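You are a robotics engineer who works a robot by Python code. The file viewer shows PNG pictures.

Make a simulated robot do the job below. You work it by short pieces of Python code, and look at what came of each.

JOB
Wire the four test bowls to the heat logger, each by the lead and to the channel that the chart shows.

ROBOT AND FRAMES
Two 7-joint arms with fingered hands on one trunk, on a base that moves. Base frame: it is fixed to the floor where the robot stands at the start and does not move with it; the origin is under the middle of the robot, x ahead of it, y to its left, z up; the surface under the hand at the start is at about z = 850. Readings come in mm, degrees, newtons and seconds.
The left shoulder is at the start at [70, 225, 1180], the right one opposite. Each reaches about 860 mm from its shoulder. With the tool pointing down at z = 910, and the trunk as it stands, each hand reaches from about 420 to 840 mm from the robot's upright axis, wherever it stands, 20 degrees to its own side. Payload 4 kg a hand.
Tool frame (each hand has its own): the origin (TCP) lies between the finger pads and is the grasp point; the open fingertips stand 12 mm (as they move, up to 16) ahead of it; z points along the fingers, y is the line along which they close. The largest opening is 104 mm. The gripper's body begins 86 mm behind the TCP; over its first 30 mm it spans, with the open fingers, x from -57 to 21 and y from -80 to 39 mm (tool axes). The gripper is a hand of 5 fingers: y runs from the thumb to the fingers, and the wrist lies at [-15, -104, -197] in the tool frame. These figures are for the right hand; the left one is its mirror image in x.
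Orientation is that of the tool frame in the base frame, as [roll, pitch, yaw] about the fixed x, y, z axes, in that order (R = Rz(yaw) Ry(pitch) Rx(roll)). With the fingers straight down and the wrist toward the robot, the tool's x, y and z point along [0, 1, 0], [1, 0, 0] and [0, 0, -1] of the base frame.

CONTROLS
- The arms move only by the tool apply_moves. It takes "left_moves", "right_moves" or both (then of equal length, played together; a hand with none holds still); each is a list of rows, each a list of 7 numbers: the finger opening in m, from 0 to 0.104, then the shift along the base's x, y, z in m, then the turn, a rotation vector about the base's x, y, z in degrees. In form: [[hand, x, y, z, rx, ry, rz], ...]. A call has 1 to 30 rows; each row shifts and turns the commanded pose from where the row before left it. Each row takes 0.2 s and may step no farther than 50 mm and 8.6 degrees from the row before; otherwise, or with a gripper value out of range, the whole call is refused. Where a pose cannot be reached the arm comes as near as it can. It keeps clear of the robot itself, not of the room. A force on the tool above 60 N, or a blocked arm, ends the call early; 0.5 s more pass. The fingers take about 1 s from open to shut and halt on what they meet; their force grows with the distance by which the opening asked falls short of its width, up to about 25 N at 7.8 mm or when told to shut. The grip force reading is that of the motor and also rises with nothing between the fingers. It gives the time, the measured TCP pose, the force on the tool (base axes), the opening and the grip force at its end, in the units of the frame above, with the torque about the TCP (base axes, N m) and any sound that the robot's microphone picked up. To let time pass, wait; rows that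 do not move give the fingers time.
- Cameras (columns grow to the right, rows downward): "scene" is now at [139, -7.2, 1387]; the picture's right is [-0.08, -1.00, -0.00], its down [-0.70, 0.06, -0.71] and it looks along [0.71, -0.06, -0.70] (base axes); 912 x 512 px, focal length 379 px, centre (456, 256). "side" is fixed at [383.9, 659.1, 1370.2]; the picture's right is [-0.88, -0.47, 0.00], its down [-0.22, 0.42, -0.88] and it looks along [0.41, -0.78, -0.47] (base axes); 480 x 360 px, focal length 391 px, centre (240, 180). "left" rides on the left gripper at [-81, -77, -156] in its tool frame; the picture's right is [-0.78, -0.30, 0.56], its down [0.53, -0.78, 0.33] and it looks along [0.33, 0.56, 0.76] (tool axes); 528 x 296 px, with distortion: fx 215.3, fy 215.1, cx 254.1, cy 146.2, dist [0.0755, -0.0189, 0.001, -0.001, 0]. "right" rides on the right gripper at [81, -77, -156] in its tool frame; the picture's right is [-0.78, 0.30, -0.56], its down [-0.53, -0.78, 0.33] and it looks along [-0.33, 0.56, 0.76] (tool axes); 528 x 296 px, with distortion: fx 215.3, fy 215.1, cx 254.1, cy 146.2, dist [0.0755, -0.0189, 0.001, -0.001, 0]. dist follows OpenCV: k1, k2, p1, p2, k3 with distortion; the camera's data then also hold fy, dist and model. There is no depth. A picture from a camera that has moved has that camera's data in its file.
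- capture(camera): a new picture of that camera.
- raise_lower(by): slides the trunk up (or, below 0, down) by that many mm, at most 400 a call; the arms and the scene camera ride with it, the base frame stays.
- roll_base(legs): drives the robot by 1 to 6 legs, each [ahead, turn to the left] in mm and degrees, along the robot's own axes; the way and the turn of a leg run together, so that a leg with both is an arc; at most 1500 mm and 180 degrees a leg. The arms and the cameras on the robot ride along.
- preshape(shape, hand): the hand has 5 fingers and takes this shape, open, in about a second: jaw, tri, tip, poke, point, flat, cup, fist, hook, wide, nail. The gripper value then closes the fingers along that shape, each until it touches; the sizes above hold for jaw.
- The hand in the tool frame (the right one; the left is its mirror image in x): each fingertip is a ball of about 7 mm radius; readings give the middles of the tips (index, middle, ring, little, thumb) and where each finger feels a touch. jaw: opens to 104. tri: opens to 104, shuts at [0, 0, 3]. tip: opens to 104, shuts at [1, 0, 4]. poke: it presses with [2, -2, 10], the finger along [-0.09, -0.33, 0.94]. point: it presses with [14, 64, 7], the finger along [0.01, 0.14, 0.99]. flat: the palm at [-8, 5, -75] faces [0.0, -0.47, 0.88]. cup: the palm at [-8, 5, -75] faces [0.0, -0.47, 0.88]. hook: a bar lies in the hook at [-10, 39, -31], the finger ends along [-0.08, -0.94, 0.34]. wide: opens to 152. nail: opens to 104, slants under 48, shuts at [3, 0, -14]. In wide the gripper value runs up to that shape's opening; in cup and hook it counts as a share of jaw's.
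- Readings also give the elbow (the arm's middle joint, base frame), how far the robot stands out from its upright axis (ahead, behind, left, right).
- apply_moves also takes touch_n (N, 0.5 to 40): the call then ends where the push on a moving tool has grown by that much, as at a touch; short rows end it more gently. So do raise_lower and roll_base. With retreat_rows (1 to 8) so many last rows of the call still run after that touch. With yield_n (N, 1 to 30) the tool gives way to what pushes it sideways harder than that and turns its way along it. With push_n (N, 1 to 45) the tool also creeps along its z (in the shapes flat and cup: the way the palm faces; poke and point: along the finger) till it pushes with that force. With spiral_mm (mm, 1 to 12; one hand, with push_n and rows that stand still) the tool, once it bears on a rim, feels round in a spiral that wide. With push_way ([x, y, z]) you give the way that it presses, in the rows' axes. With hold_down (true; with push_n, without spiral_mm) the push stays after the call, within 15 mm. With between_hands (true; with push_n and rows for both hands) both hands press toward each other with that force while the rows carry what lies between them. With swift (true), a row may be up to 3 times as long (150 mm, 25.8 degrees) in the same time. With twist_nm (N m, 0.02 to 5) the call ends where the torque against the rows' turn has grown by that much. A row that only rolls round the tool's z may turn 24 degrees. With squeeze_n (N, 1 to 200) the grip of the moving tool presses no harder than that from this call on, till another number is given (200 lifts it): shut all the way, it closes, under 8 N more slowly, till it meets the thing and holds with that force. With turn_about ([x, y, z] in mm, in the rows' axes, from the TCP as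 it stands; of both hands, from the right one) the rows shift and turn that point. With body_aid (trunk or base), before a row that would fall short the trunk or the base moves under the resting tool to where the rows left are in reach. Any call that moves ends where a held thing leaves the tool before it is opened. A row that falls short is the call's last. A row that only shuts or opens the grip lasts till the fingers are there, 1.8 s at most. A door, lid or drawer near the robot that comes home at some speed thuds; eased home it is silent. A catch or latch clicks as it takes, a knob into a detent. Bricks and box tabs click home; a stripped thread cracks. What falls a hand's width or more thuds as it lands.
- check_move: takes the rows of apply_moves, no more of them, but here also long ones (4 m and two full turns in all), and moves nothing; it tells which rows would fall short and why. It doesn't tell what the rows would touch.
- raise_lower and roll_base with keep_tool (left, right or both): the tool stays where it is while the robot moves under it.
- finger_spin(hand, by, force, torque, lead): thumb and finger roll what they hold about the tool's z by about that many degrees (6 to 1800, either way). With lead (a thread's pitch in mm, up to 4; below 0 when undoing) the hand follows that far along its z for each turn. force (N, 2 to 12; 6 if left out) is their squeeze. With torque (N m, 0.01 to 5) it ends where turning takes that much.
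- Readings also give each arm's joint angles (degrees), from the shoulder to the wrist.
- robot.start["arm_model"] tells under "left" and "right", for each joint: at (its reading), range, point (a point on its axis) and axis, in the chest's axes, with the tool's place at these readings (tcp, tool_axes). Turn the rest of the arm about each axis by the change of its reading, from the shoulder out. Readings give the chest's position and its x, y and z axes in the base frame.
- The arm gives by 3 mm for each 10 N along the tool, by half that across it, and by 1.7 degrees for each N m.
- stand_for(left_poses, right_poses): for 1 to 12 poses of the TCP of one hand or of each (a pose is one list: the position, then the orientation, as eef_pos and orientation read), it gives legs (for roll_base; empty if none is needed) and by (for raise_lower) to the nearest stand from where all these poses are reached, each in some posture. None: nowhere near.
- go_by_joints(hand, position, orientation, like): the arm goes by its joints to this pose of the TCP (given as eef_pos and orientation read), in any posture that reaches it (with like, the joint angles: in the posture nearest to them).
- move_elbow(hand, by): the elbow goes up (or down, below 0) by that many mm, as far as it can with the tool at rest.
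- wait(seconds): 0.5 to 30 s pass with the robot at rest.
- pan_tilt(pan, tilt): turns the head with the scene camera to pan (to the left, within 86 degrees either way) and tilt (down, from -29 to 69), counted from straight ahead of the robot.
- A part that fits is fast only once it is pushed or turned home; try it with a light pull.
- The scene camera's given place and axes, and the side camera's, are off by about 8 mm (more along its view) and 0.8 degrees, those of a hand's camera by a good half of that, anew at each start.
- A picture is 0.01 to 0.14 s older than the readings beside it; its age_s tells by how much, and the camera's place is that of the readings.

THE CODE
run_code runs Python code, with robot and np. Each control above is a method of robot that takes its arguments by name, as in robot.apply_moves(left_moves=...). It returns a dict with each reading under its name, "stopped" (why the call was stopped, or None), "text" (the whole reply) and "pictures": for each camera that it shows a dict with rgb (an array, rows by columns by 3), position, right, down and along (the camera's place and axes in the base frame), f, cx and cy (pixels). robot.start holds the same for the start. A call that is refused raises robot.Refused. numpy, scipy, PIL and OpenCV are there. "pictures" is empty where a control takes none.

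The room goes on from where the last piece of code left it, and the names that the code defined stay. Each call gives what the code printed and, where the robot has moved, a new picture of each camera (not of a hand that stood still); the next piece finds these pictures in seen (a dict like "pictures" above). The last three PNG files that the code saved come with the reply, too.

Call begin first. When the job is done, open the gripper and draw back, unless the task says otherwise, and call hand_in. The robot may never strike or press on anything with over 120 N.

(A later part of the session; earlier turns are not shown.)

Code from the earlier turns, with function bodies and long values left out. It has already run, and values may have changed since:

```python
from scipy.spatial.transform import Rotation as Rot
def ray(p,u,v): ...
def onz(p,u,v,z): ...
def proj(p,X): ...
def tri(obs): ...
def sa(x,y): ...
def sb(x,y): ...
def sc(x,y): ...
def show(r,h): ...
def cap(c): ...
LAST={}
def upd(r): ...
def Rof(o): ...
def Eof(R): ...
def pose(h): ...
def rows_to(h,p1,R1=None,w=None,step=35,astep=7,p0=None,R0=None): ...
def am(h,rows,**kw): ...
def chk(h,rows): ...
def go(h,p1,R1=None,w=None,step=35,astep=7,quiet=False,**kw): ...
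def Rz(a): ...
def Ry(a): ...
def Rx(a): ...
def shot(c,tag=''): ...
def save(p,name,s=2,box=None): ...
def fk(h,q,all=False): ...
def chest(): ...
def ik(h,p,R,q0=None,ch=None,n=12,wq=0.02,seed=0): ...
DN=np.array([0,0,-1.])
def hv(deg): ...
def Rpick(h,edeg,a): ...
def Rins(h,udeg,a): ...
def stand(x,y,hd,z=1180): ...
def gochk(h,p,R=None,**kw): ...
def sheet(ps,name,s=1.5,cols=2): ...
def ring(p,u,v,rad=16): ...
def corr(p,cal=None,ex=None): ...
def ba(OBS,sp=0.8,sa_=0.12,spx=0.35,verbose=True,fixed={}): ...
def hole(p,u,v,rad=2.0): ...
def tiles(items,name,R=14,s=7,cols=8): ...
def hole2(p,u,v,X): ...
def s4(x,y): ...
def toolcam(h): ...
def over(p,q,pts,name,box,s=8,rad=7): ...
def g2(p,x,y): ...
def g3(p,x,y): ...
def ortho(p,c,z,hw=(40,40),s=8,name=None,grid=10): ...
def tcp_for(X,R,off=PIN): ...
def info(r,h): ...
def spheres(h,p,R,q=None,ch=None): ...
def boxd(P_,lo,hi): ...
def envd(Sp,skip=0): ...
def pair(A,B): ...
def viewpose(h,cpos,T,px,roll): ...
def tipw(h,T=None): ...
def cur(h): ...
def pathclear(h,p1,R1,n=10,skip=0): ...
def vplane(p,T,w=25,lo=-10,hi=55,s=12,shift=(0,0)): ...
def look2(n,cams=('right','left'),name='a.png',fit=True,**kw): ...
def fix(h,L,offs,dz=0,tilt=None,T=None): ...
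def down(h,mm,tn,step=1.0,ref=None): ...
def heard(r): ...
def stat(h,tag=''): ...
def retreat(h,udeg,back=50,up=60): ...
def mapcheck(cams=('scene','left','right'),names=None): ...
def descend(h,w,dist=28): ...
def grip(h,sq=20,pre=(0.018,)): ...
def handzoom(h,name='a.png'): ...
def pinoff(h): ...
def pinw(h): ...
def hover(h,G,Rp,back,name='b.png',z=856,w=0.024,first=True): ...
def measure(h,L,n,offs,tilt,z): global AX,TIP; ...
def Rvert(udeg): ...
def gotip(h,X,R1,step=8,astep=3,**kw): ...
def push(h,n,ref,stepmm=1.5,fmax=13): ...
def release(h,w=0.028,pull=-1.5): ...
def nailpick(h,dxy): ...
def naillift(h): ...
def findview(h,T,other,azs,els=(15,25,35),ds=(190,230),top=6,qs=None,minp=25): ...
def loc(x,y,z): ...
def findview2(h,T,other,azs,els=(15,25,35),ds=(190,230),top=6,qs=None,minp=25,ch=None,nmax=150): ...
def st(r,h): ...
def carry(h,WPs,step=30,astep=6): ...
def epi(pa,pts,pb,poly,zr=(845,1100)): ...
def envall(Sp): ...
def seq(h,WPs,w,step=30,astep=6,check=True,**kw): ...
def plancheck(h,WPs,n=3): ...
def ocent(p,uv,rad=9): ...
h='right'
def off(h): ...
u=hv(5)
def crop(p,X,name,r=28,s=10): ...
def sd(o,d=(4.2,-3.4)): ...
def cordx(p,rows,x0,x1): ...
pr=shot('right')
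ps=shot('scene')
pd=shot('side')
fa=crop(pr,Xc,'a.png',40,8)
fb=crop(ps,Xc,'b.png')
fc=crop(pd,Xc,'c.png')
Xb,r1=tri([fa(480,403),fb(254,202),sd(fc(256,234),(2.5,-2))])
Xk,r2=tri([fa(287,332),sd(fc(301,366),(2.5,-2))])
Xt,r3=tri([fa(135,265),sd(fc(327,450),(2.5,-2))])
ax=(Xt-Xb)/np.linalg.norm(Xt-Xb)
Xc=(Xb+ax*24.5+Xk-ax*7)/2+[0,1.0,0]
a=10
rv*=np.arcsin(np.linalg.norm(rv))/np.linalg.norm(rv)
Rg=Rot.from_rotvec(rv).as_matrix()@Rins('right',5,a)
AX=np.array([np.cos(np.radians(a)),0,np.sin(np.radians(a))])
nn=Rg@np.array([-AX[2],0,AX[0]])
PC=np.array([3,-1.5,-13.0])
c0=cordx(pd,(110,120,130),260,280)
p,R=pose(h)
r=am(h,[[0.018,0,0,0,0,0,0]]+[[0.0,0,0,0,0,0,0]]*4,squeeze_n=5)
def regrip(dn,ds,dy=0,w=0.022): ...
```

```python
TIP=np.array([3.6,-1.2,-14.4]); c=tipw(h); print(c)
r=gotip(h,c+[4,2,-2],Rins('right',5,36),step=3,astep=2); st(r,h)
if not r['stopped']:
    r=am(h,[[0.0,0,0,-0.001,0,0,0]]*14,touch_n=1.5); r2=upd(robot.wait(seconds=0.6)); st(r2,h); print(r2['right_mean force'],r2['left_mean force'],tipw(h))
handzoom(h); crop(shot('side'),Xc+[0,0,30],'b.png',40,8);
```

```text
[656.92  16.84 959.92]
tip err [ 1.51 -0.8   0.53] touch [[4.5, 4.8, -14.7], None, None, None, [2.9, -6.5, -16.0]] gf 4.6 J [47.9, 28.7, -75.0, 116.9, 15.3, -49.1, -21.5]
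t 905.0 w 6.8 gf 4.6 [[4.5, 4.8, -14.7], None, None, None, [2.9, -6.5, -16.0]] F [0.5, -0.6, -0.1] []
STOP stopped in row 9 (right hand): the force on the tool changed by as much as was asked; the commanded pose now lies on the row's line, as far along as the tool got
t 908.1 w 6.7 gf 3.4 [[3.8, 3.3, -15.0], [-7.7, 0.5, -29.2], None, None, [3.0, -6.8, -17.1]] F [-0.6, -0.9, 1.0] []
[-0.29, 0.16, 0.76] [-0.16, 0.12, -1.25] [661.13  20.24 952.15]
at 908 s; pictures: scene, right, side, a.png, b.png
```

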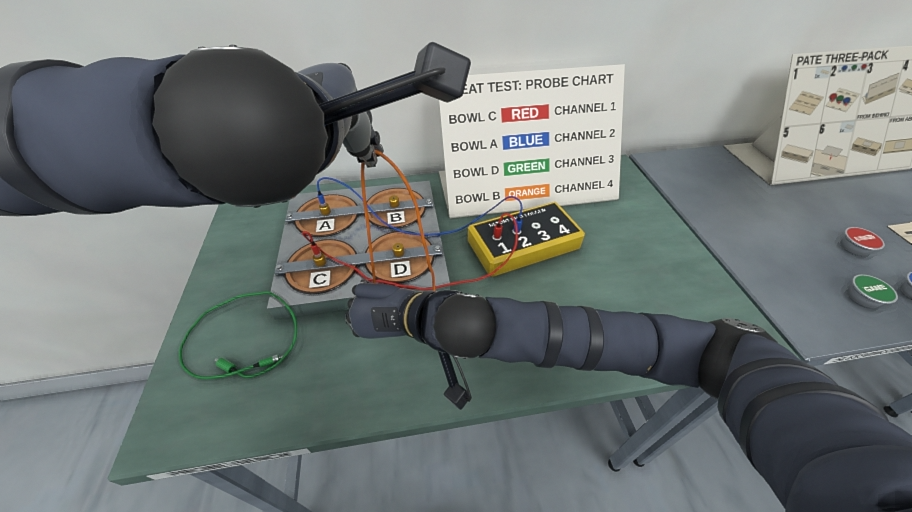

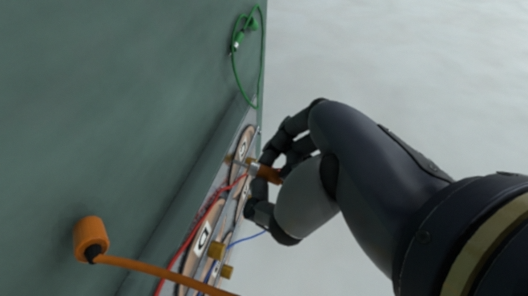

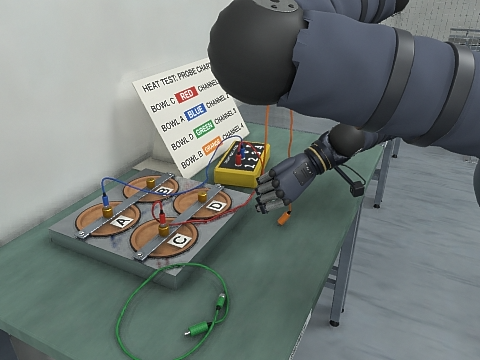

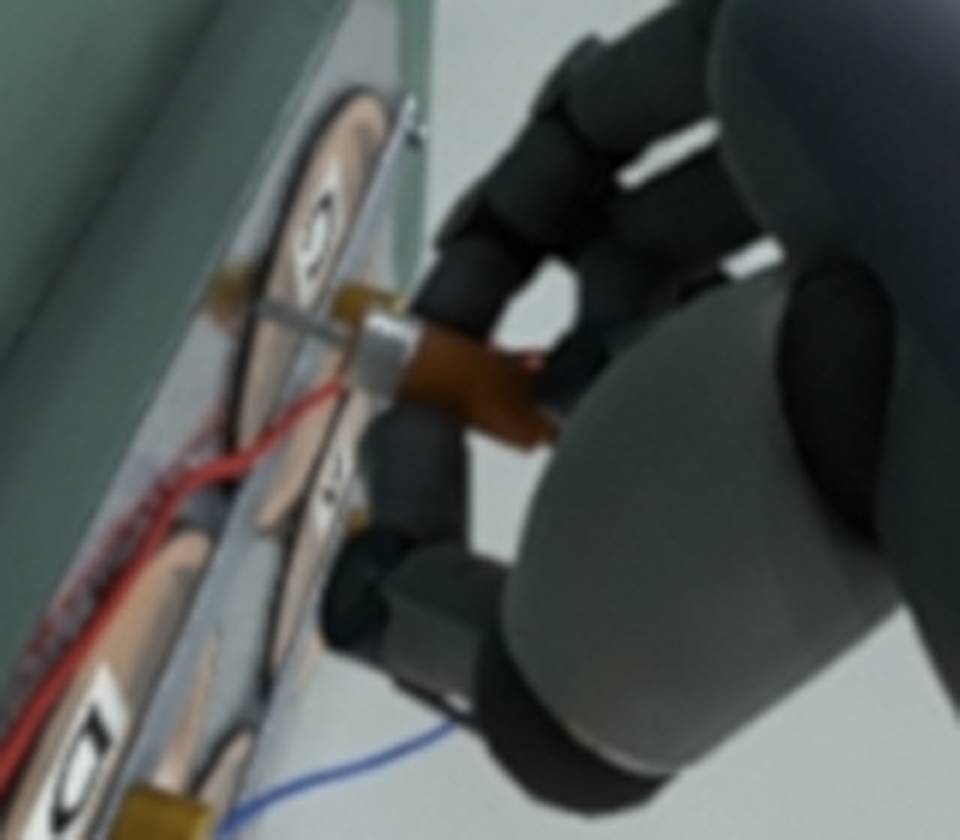

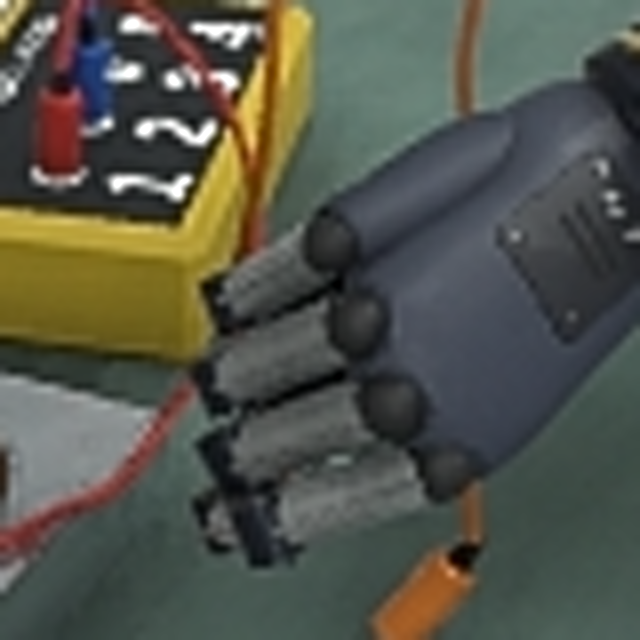

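```python
r=am(h,[[0.0,0,0,0.002,0,0,0]]*3,squeeze_n=10); st(r,h)
for i in range(2): r=upd(robot.wait(seconds=1)); st(r,h)
handzoom(h,'b.png')
r=am(h,[[0.0,0,0,0,0,0,0]]*4,squeeze_n=18); st(r,h)
for i in range(4): r=upd(robot.wait(seconds=1.2)); st(r,h)
handzoom(h);
```

```text
t 909.2 w 6.4 gf 4.5 [[4.3, 2.7, -15.1], None, None, None, [2.6, -6.3, -17.4]] F [-0.7, -0.4, -0.5] []
t 910.4 w 6.4 gf 4.5 [[4.5, 4.3, -14.8], None, None, None, [3.1, -6.5, -16.9]] F [0.5, 0.1, -0.6] []
t 911.4 w 6.4 gf 4.0 [[3.9, 4.0, -15.2], None, None, None, [3.7, -5.5, -16.8]] F [0.3, -0.3, -0.7] []
t 912.3 w 5.7 gf 8.3 [[3.7, 4.5, -14.4], None, None, None, [4.3, -5.5, -17.0]] F [0.1, 0.0, -0.1] []
t 913.5 w 5.7 gf 8.1 [[4.3, 4.5, -15.2], None, None, None, [4.6, -6.6, -17.6]] F [-0.2, -1.0, -0.4] []
t 914.7 w 5.7 gf 8.6 [[4.3, 3.8, -14.6], None, None, None, [4.2, -6.4, -16.9]] F [0.3, -0.1, -0.8] []
t 915.9 w 5.7 gf 7.6 [[3.9, 4.4, -14.9], None, None, None, [4.4, -6.9, -17.6]] F [-0.9, -0.3, 0.7] []
t 917.1 w 5.7 gf 8.1 [[4.5, 4.5, -14.4], None, None, None, [4.1, -6.2, -17.6]] F [0.1, 0.1, 0.6] []
at 917 s; pictures: scene, right, side, b.png, a.png
```

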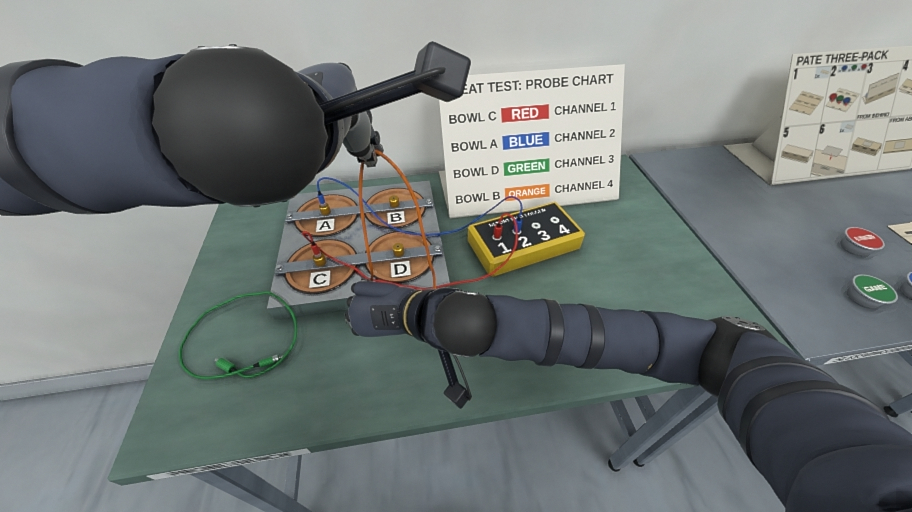

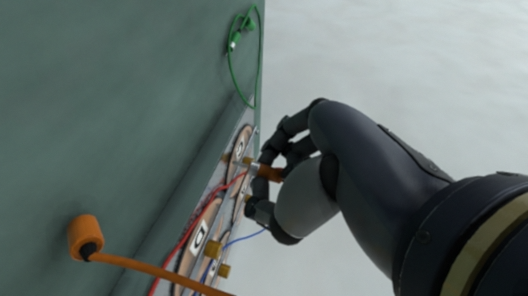

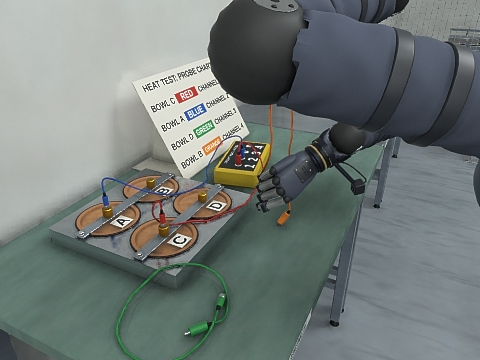

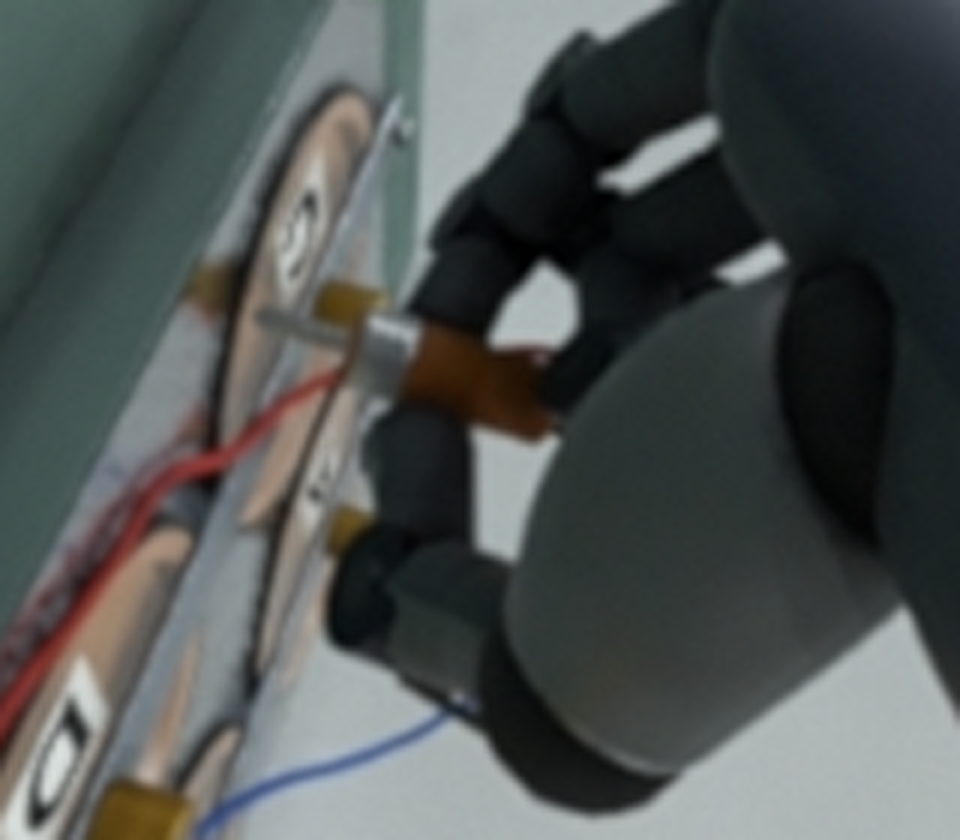

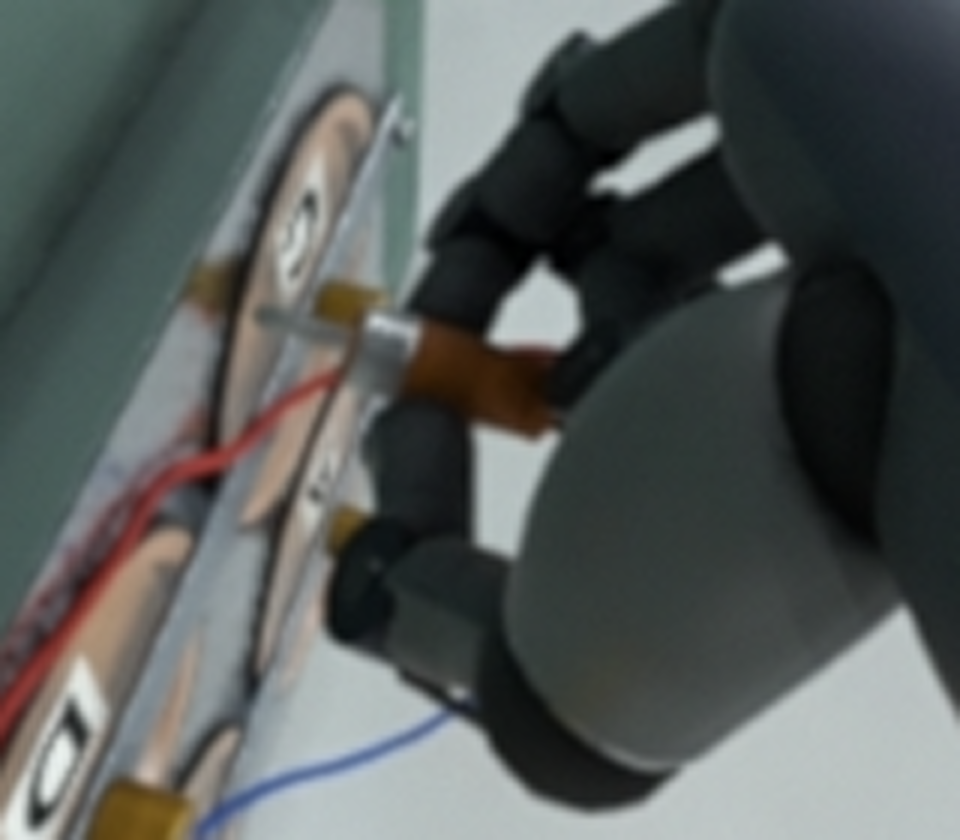

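```python
def both(pL,RL,pR,RR,step=15,astep=5,**kw):
    a=rows_to('left',pL,RL,None,step,astep); b=rows_to('right',pR,RR,None,step,astep); n=max(len(a),len(b))
    f=lambda r:[[r[0][0]]+[x*len(r)/n for x in r[0][1:]]]*n
    r=upd(robot.apply_moves(left_moves=f(a),right_moves=f(b),**kw))
    if r['stopped']: print('STOP',r['stopped'])
    print('L',pose('left')[0],r['left_joint angles'],'R',pose('right')[0]); return r
r=am(h,[[0.0,0,0,0,0,0,0]]*2,squeeze_n=22); st(r,h)
pR,RR=pose('right'); RL1=Rot.from_rotvec(hv(-100)*np.radians(20)).as_matrix()@Rpick('left',-100,15); RL2=Rot.from_rotvec(hv(-115)*np.radians(15)).as_matrix()@Rpick('left',-115,10)
q=np.array(LAST['left_joint angles']); ok=True
for pl_,Rl_,pr_ in [(np.array([735,-120,1190.]),RL1,pR+[25,-25,12]),(np.array([740,-240,1090.]),RL2,pR+[39,-45,20])]:
    s=ik('left',pl_,Rl_,q)[0]; q=s[2]; s2=ik('right',pr_,RR,np.array(LAST['right_joint angles']))[0]; d=pair(spheres('left',pl_,Rl_,q),spheres('right',pr_,RR,s2[2])); print(s,s2[:2],d); ok&=(d>25 and s[0]<1 and s2[0]<1)
if ok:
    r=both([735,-120,1190],RL1,pR+[25,-25,12],RR); st(r,h)
    if not r['stopped']: r=both([740,-240,1090],RL2,pR+[39,-45,20],RR); st(r,h)
```

```text
t 917.6 w 5.7 gf 9.9 [[4.3, 3.2, -14.7], None, None, None, [3.8, -5.9, -16.2]] F [-0.3, 0.5, -0.1] []
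(np.float64(0.0), 39, array([ 98.,  18., -83., 105.,  46., -72.,  86.]), array([ 556.,  279., 1289.])) (np.float64(0.0), 28) 114
(np.float64(0.0), 22, array([ 86.,  -1., -84.,  83.,  43., -62.,  69.]), array([ 569.,  172., 1219.])) (np.float64(0.0), 29) 50
L [ 734.6 -121.5 1191. ] [96.5, 17.6, -80.4, 104.8, 45.9, -73.8, 84.2] R [700.   -4.2 963.5]
t 919.9 w 5.7 gf 10.0 [[4.6, 4.5, -15.0], None, None, None, [2.9, -5.6, -17.2]] F [-0.5, 0.4, 0.8] []
L [ 740.3 -238.7 1088.2] [89.0, -0.1, -87.9, 83.9, 44.7, -59.5, 72.6] R [713.8 -25.2 971.9]
t 922.7 w 5.7 gf 9.7 [[5.1, 4.4, -16.4], None, None, None, [4.4, -6.0, -16.0]] F [0.4, 0.1, -0.2] []
at 923 s; pictures: scene, right, left, side
```

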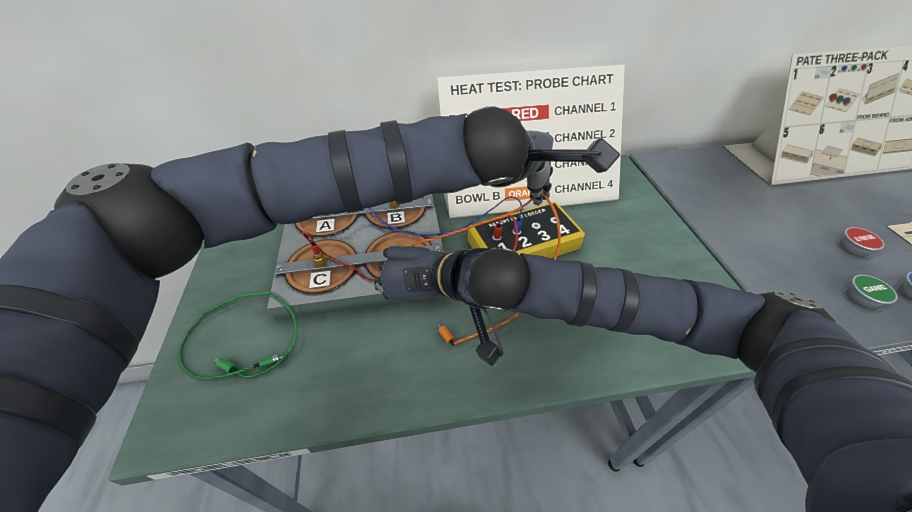

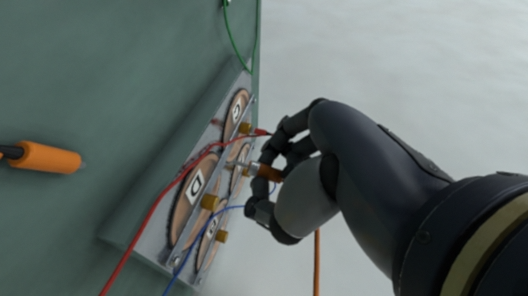

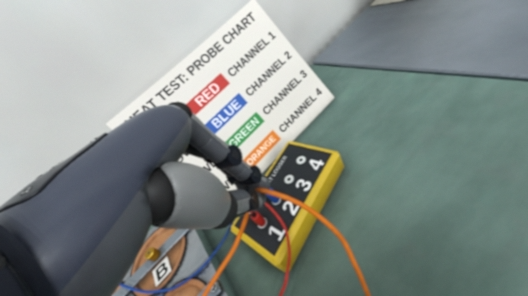

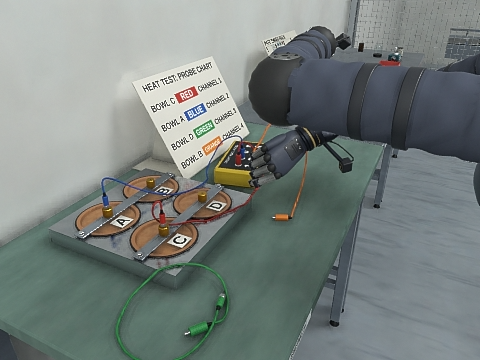

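```python
r=go('left',np.array([805,-185,1075.]),RL2,step=15); st(r,h)
r=am('left',[[0.015,0,0,0,0,0,0],[0.03,0,0,0,0,0,0],[0.04,0,0,0,0,0,0],[0.04,0,0,0,0,0,0]]); st(r,h)
r=go('left',np.array([790,-120,1180.]),RL2,w=0.04,step=25); st(r,h); shot('left'); handzoom(h);
```

```text
STOP stopped in row 6 (right hand): the held thing left the tool; the commanded pose is now the measured one
left at [ 803.8 -184.9 1078.4] err 3.6 mm 0.2 deg F [0.4, 0.6, -0.1] w 0.0 J [87.6, 6.0, -87.5, 77.5, 50.2, -51.1, 61.2]
t 924.8 w 0.0 gf 0.0 [] F [-0.4, 0.5, -0.6] []
t 927.2 w 0.0 gf 22.3 [] F [0.3, -0.9, -0.3] []
left at [ 789.2 -121.2 1179. ] err 1.8 mm 0.2 deg F [-0.6, -0.2, -0.3] w 40.0 J [96.3, 16.4, -81.3, 87.4, 61.9, -58.7, 55.4]
t 928.7 w 0.0 gf 22.4 [] F [-0.4, 0.7, -0.5] []
at 929 s; pictures: scene, right, left, side, a.png
```

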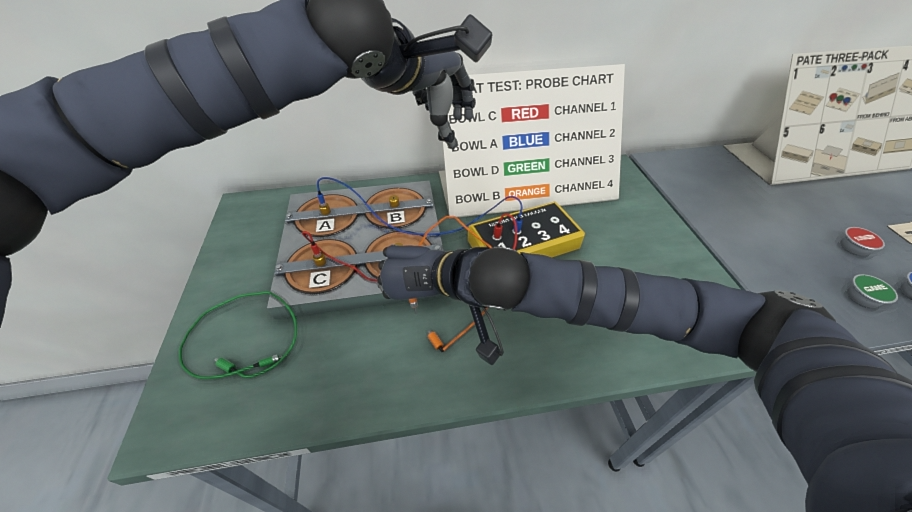

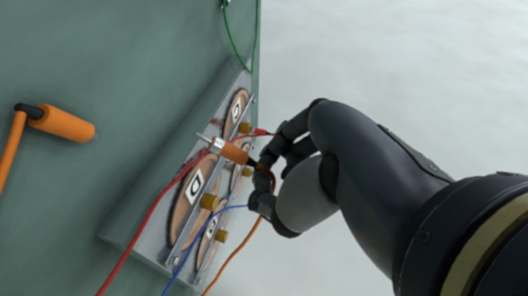

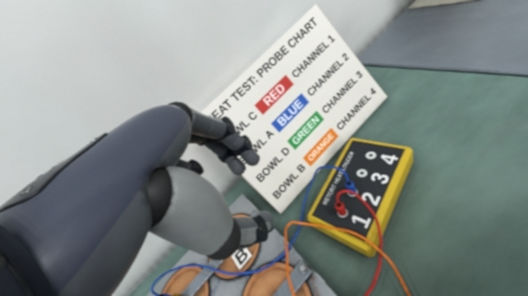

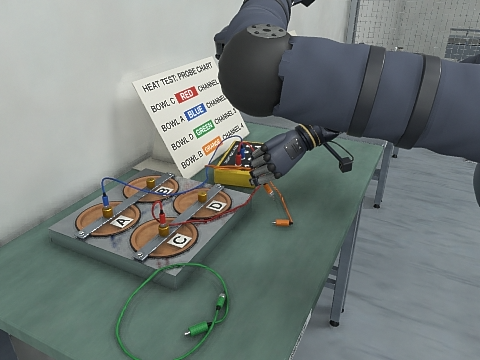

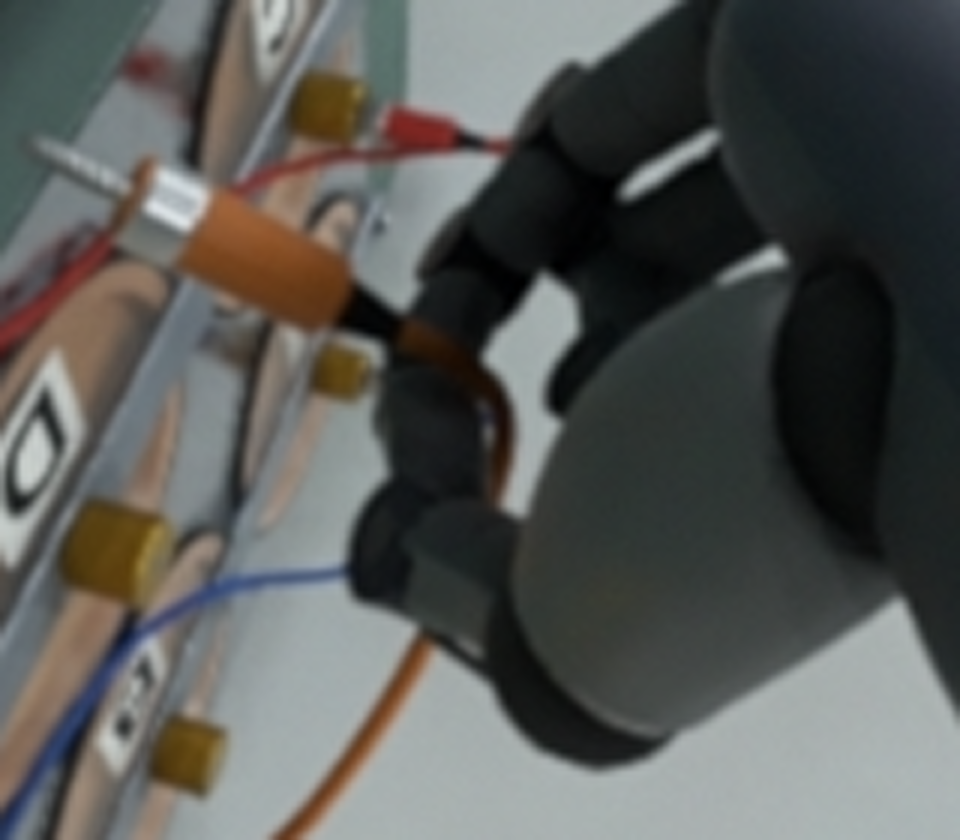

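```python
go('left',np.array([800,200,1250.]),RL2,w=0.02,step=40,quiet=True)
Rq=Rpick('right',100,5)
WPs=[([690,40,985],Rins('right',-30,70)),([672,110,930],Rq)]
plancheck(h,WPs); r=seq(h,WPs,0.0,step=10,astep=4); upd(robot.wait(seconds=0.5)); handzoom(h);
```

```text
[690.  40. 985.] margin 30 [ 67.  16. -76. 104.  39. -74.  19.] pair 199 {}
[672. 110. 930.] margin 26 [ 72.   3. -91.  92.  36. -79.  86.] pair 202 {}
right at [673.6 111.2 931.2] err 2.3 0.3 J [47.4, -2.8, -64.5, 92.1, 13.0, -90.3, 60.9]
at 943 s; pictures: scene, right, left, side, a.png
```

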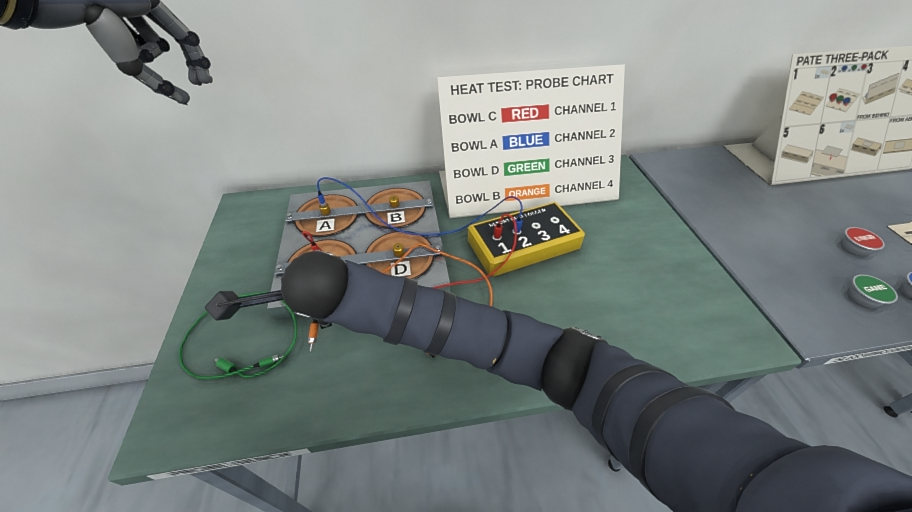

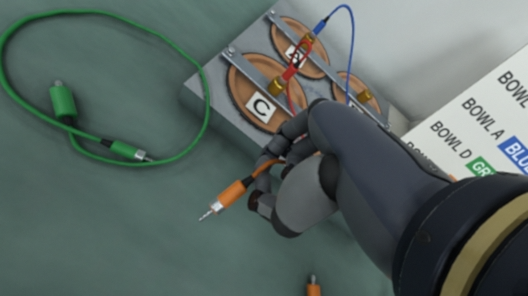

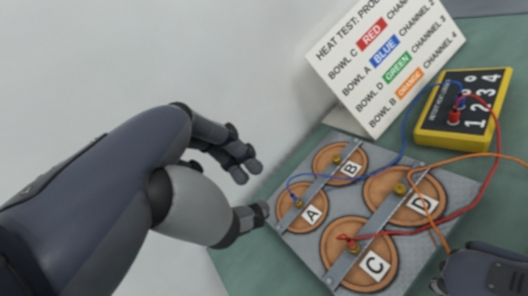

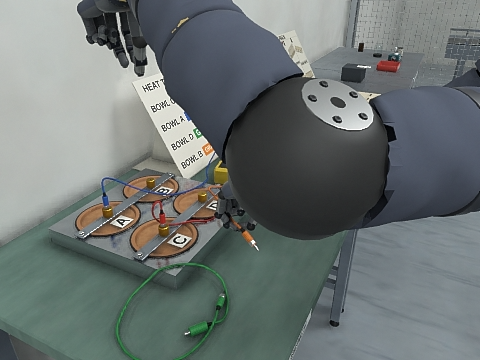

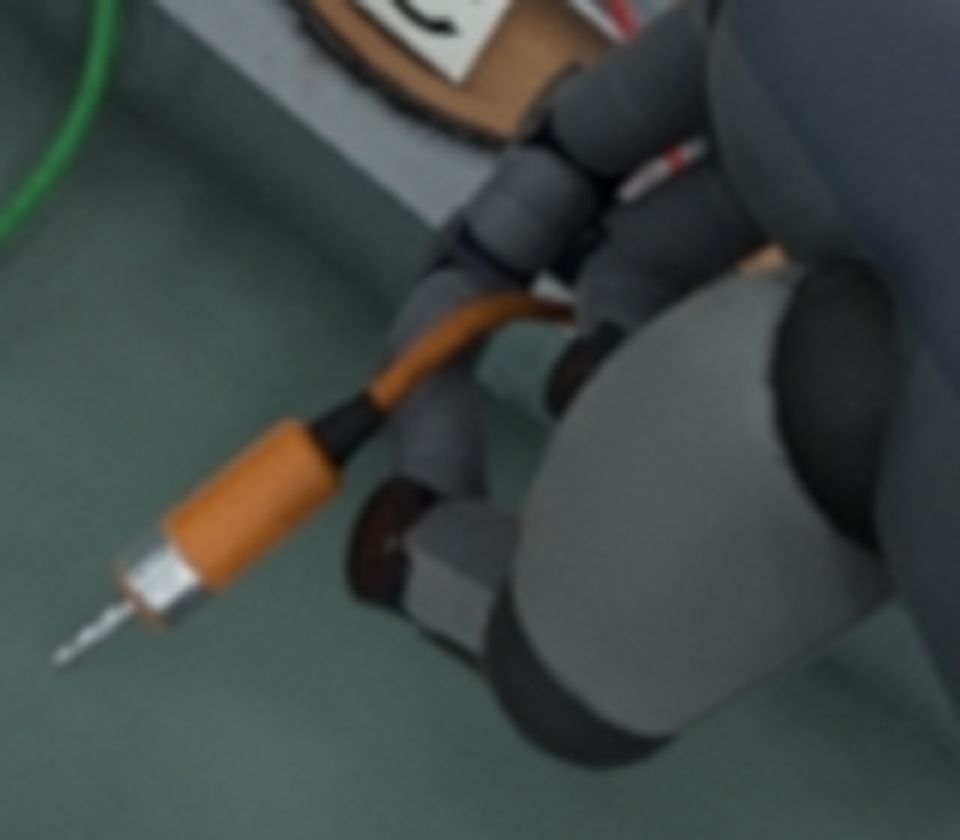

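```python
r=seq(h,[([640,130,900],Rq),([640,95,865],Rq)],0.0,step=8,astep=4)
r=am(h,[[0.0,0,-0.002,-0.002,0,0,0]]*11,touch_n=3); st(r,h); print(pinw(h)); handzoom(h,'b.png')
r=am(h,[[0.012,0,0,0.001,0,0,0],[0.024,0,0,0.001,0,0,0],[0.03,0,0,0,0,0,0],[0.03,0,0,0,0,0,0]]); handzoom(h,'c.png')
r=am(h,[[0.03,0,0,0.008,0,0,0]]*6); upd(robot.wait(seconds=0.6)); p=shot(h); save(p,'a.png',2.5)
```

```text
right at [639.4  94.1 864.7] err 1.1 0.3 J [51.2, 4.7, -81.7, 95.1, 16.7, -83.0, 77.3]
STOP stopped in row 11 (right hand): the force on the tool changed by as much as was asked; the commanded pose now lies on the row's line, as far along as the tool got
t 951.1 w 0.0 gf 21.9 [] F [0.6, 0.1, 0.5] []
[637.83  76.63 858.88]
at 956 s; pictures: scene, right, side, b.png, c.png, a.png
```

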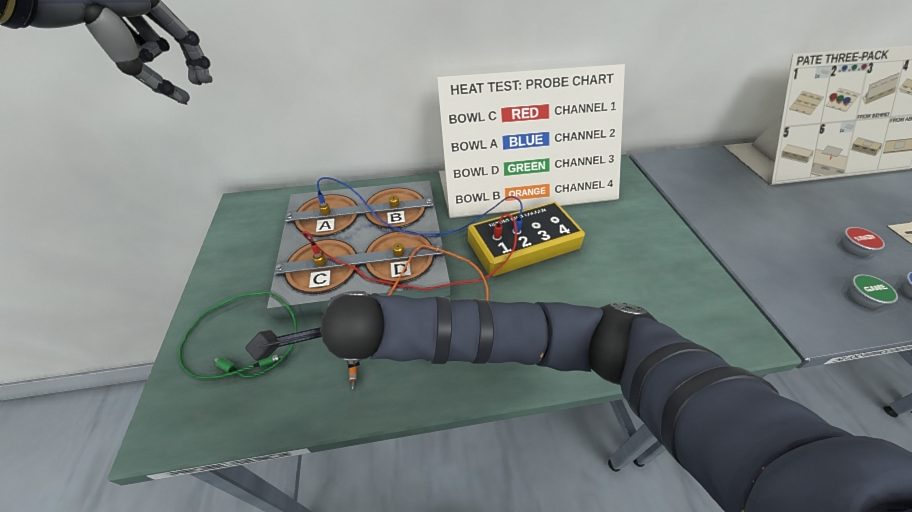

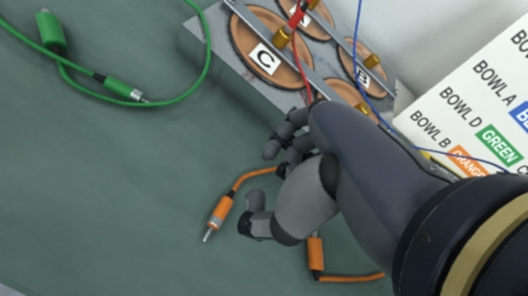

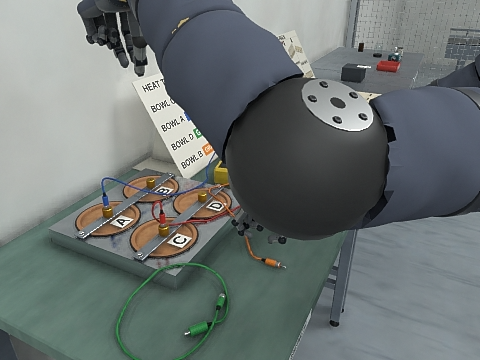

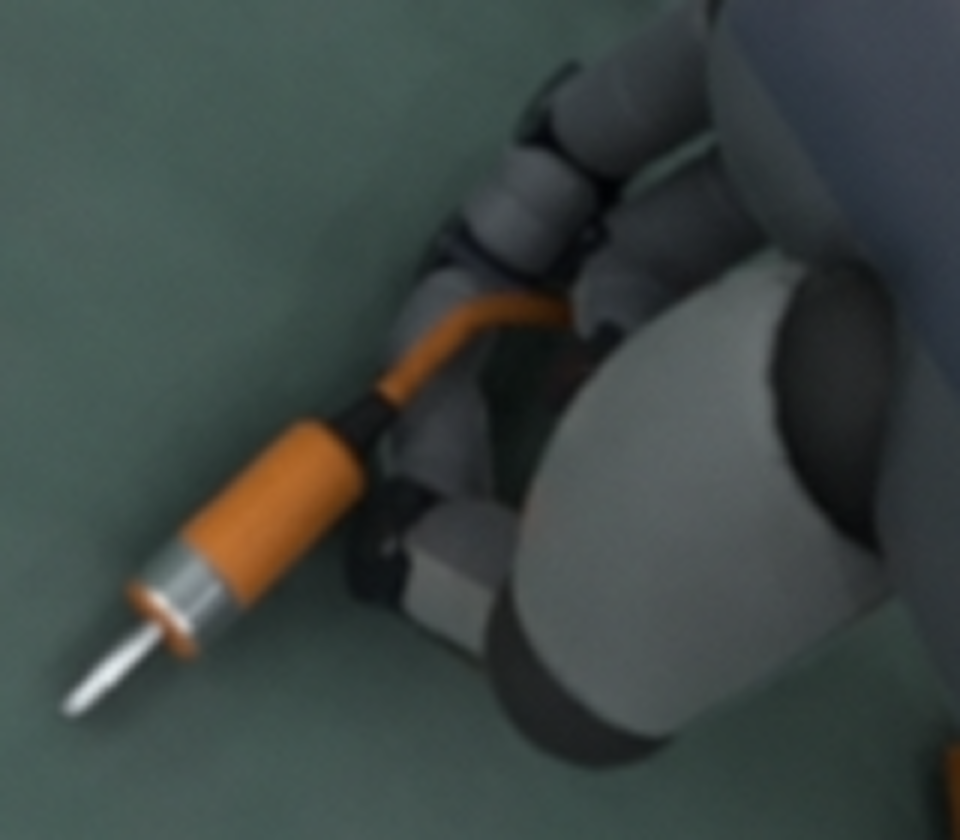

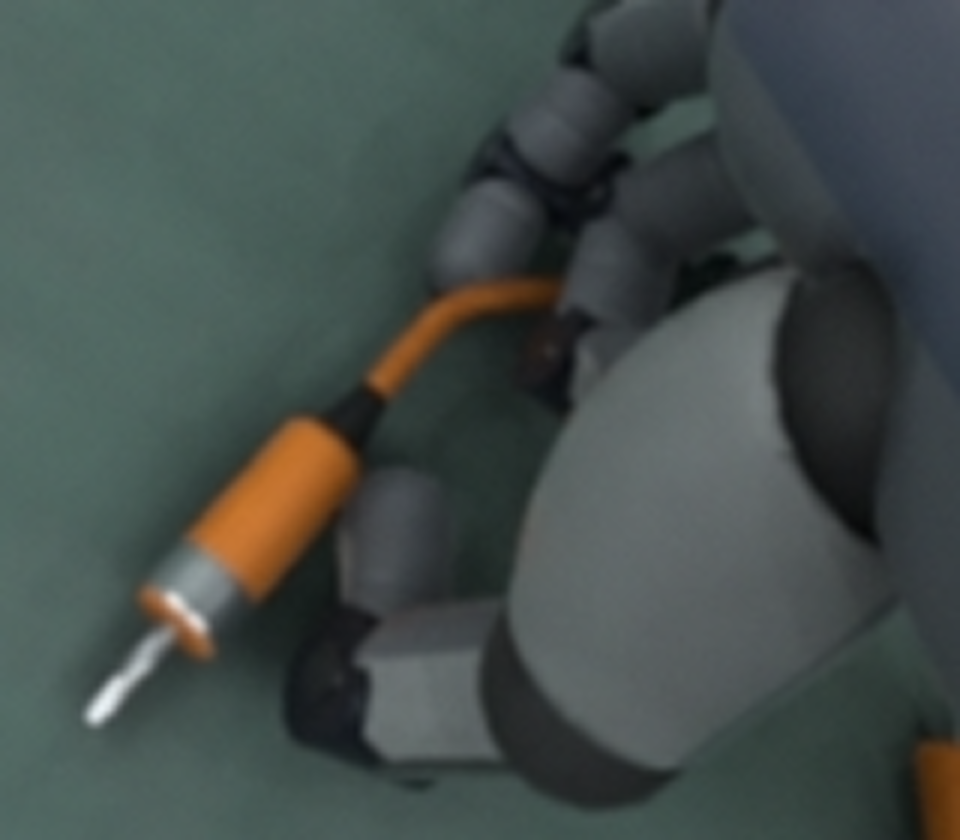

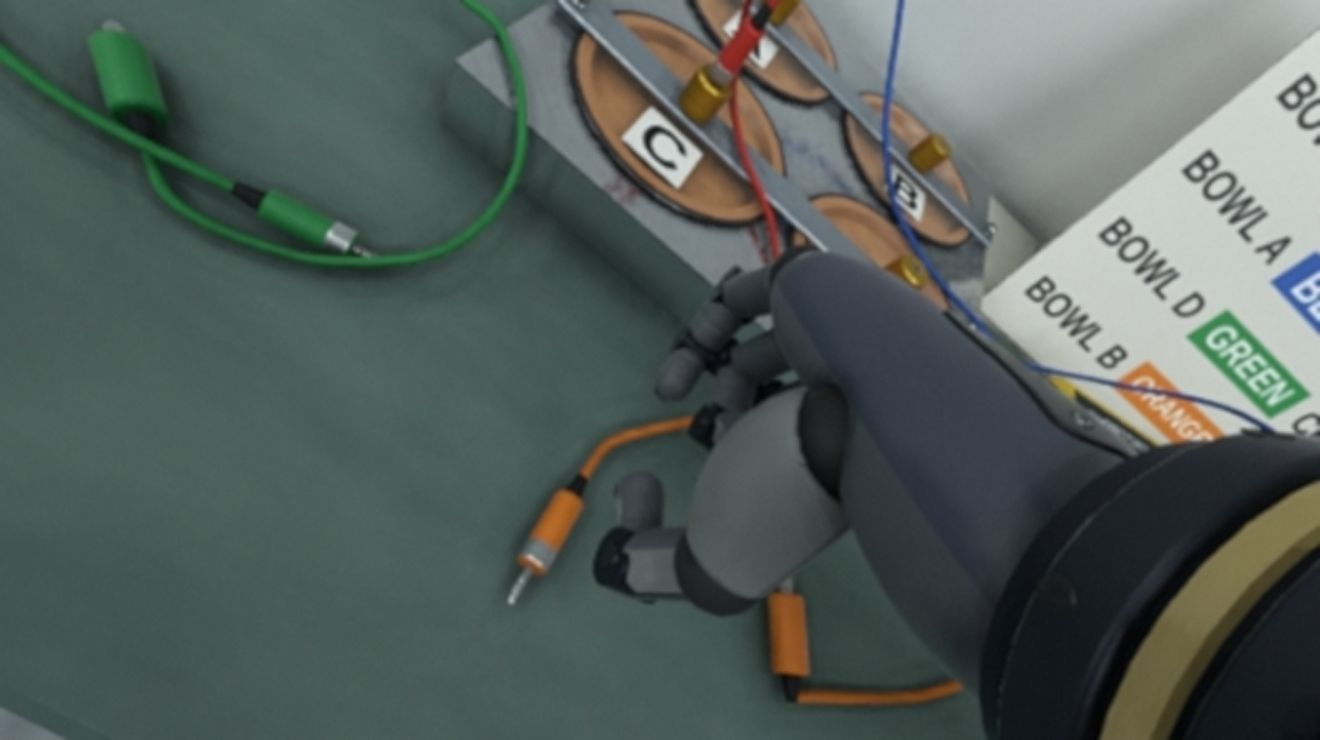

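```python
r=seq(h,[([630,70,1010],Rq),([640,-330,1100],Rins('right',-40,85))],0.024,step=30)
upd(robot.wait(seconds=0.5)); ps=shot('scene'); ortho(ps,(690,-10),856,(150,200),3,'a.png',grid=50); pd=shot('side'); save(pd,'b.png',5,(170,150,340,290))
```

```text
right at [ 641.9 -330.7 1099.9] err 2.0 0.2 J [57.6, 76.8, -42.3, 116.9, 94.9, -70.2, -14.3]
at 961 s; pictures: scene, right, side, a.png, b.png
```

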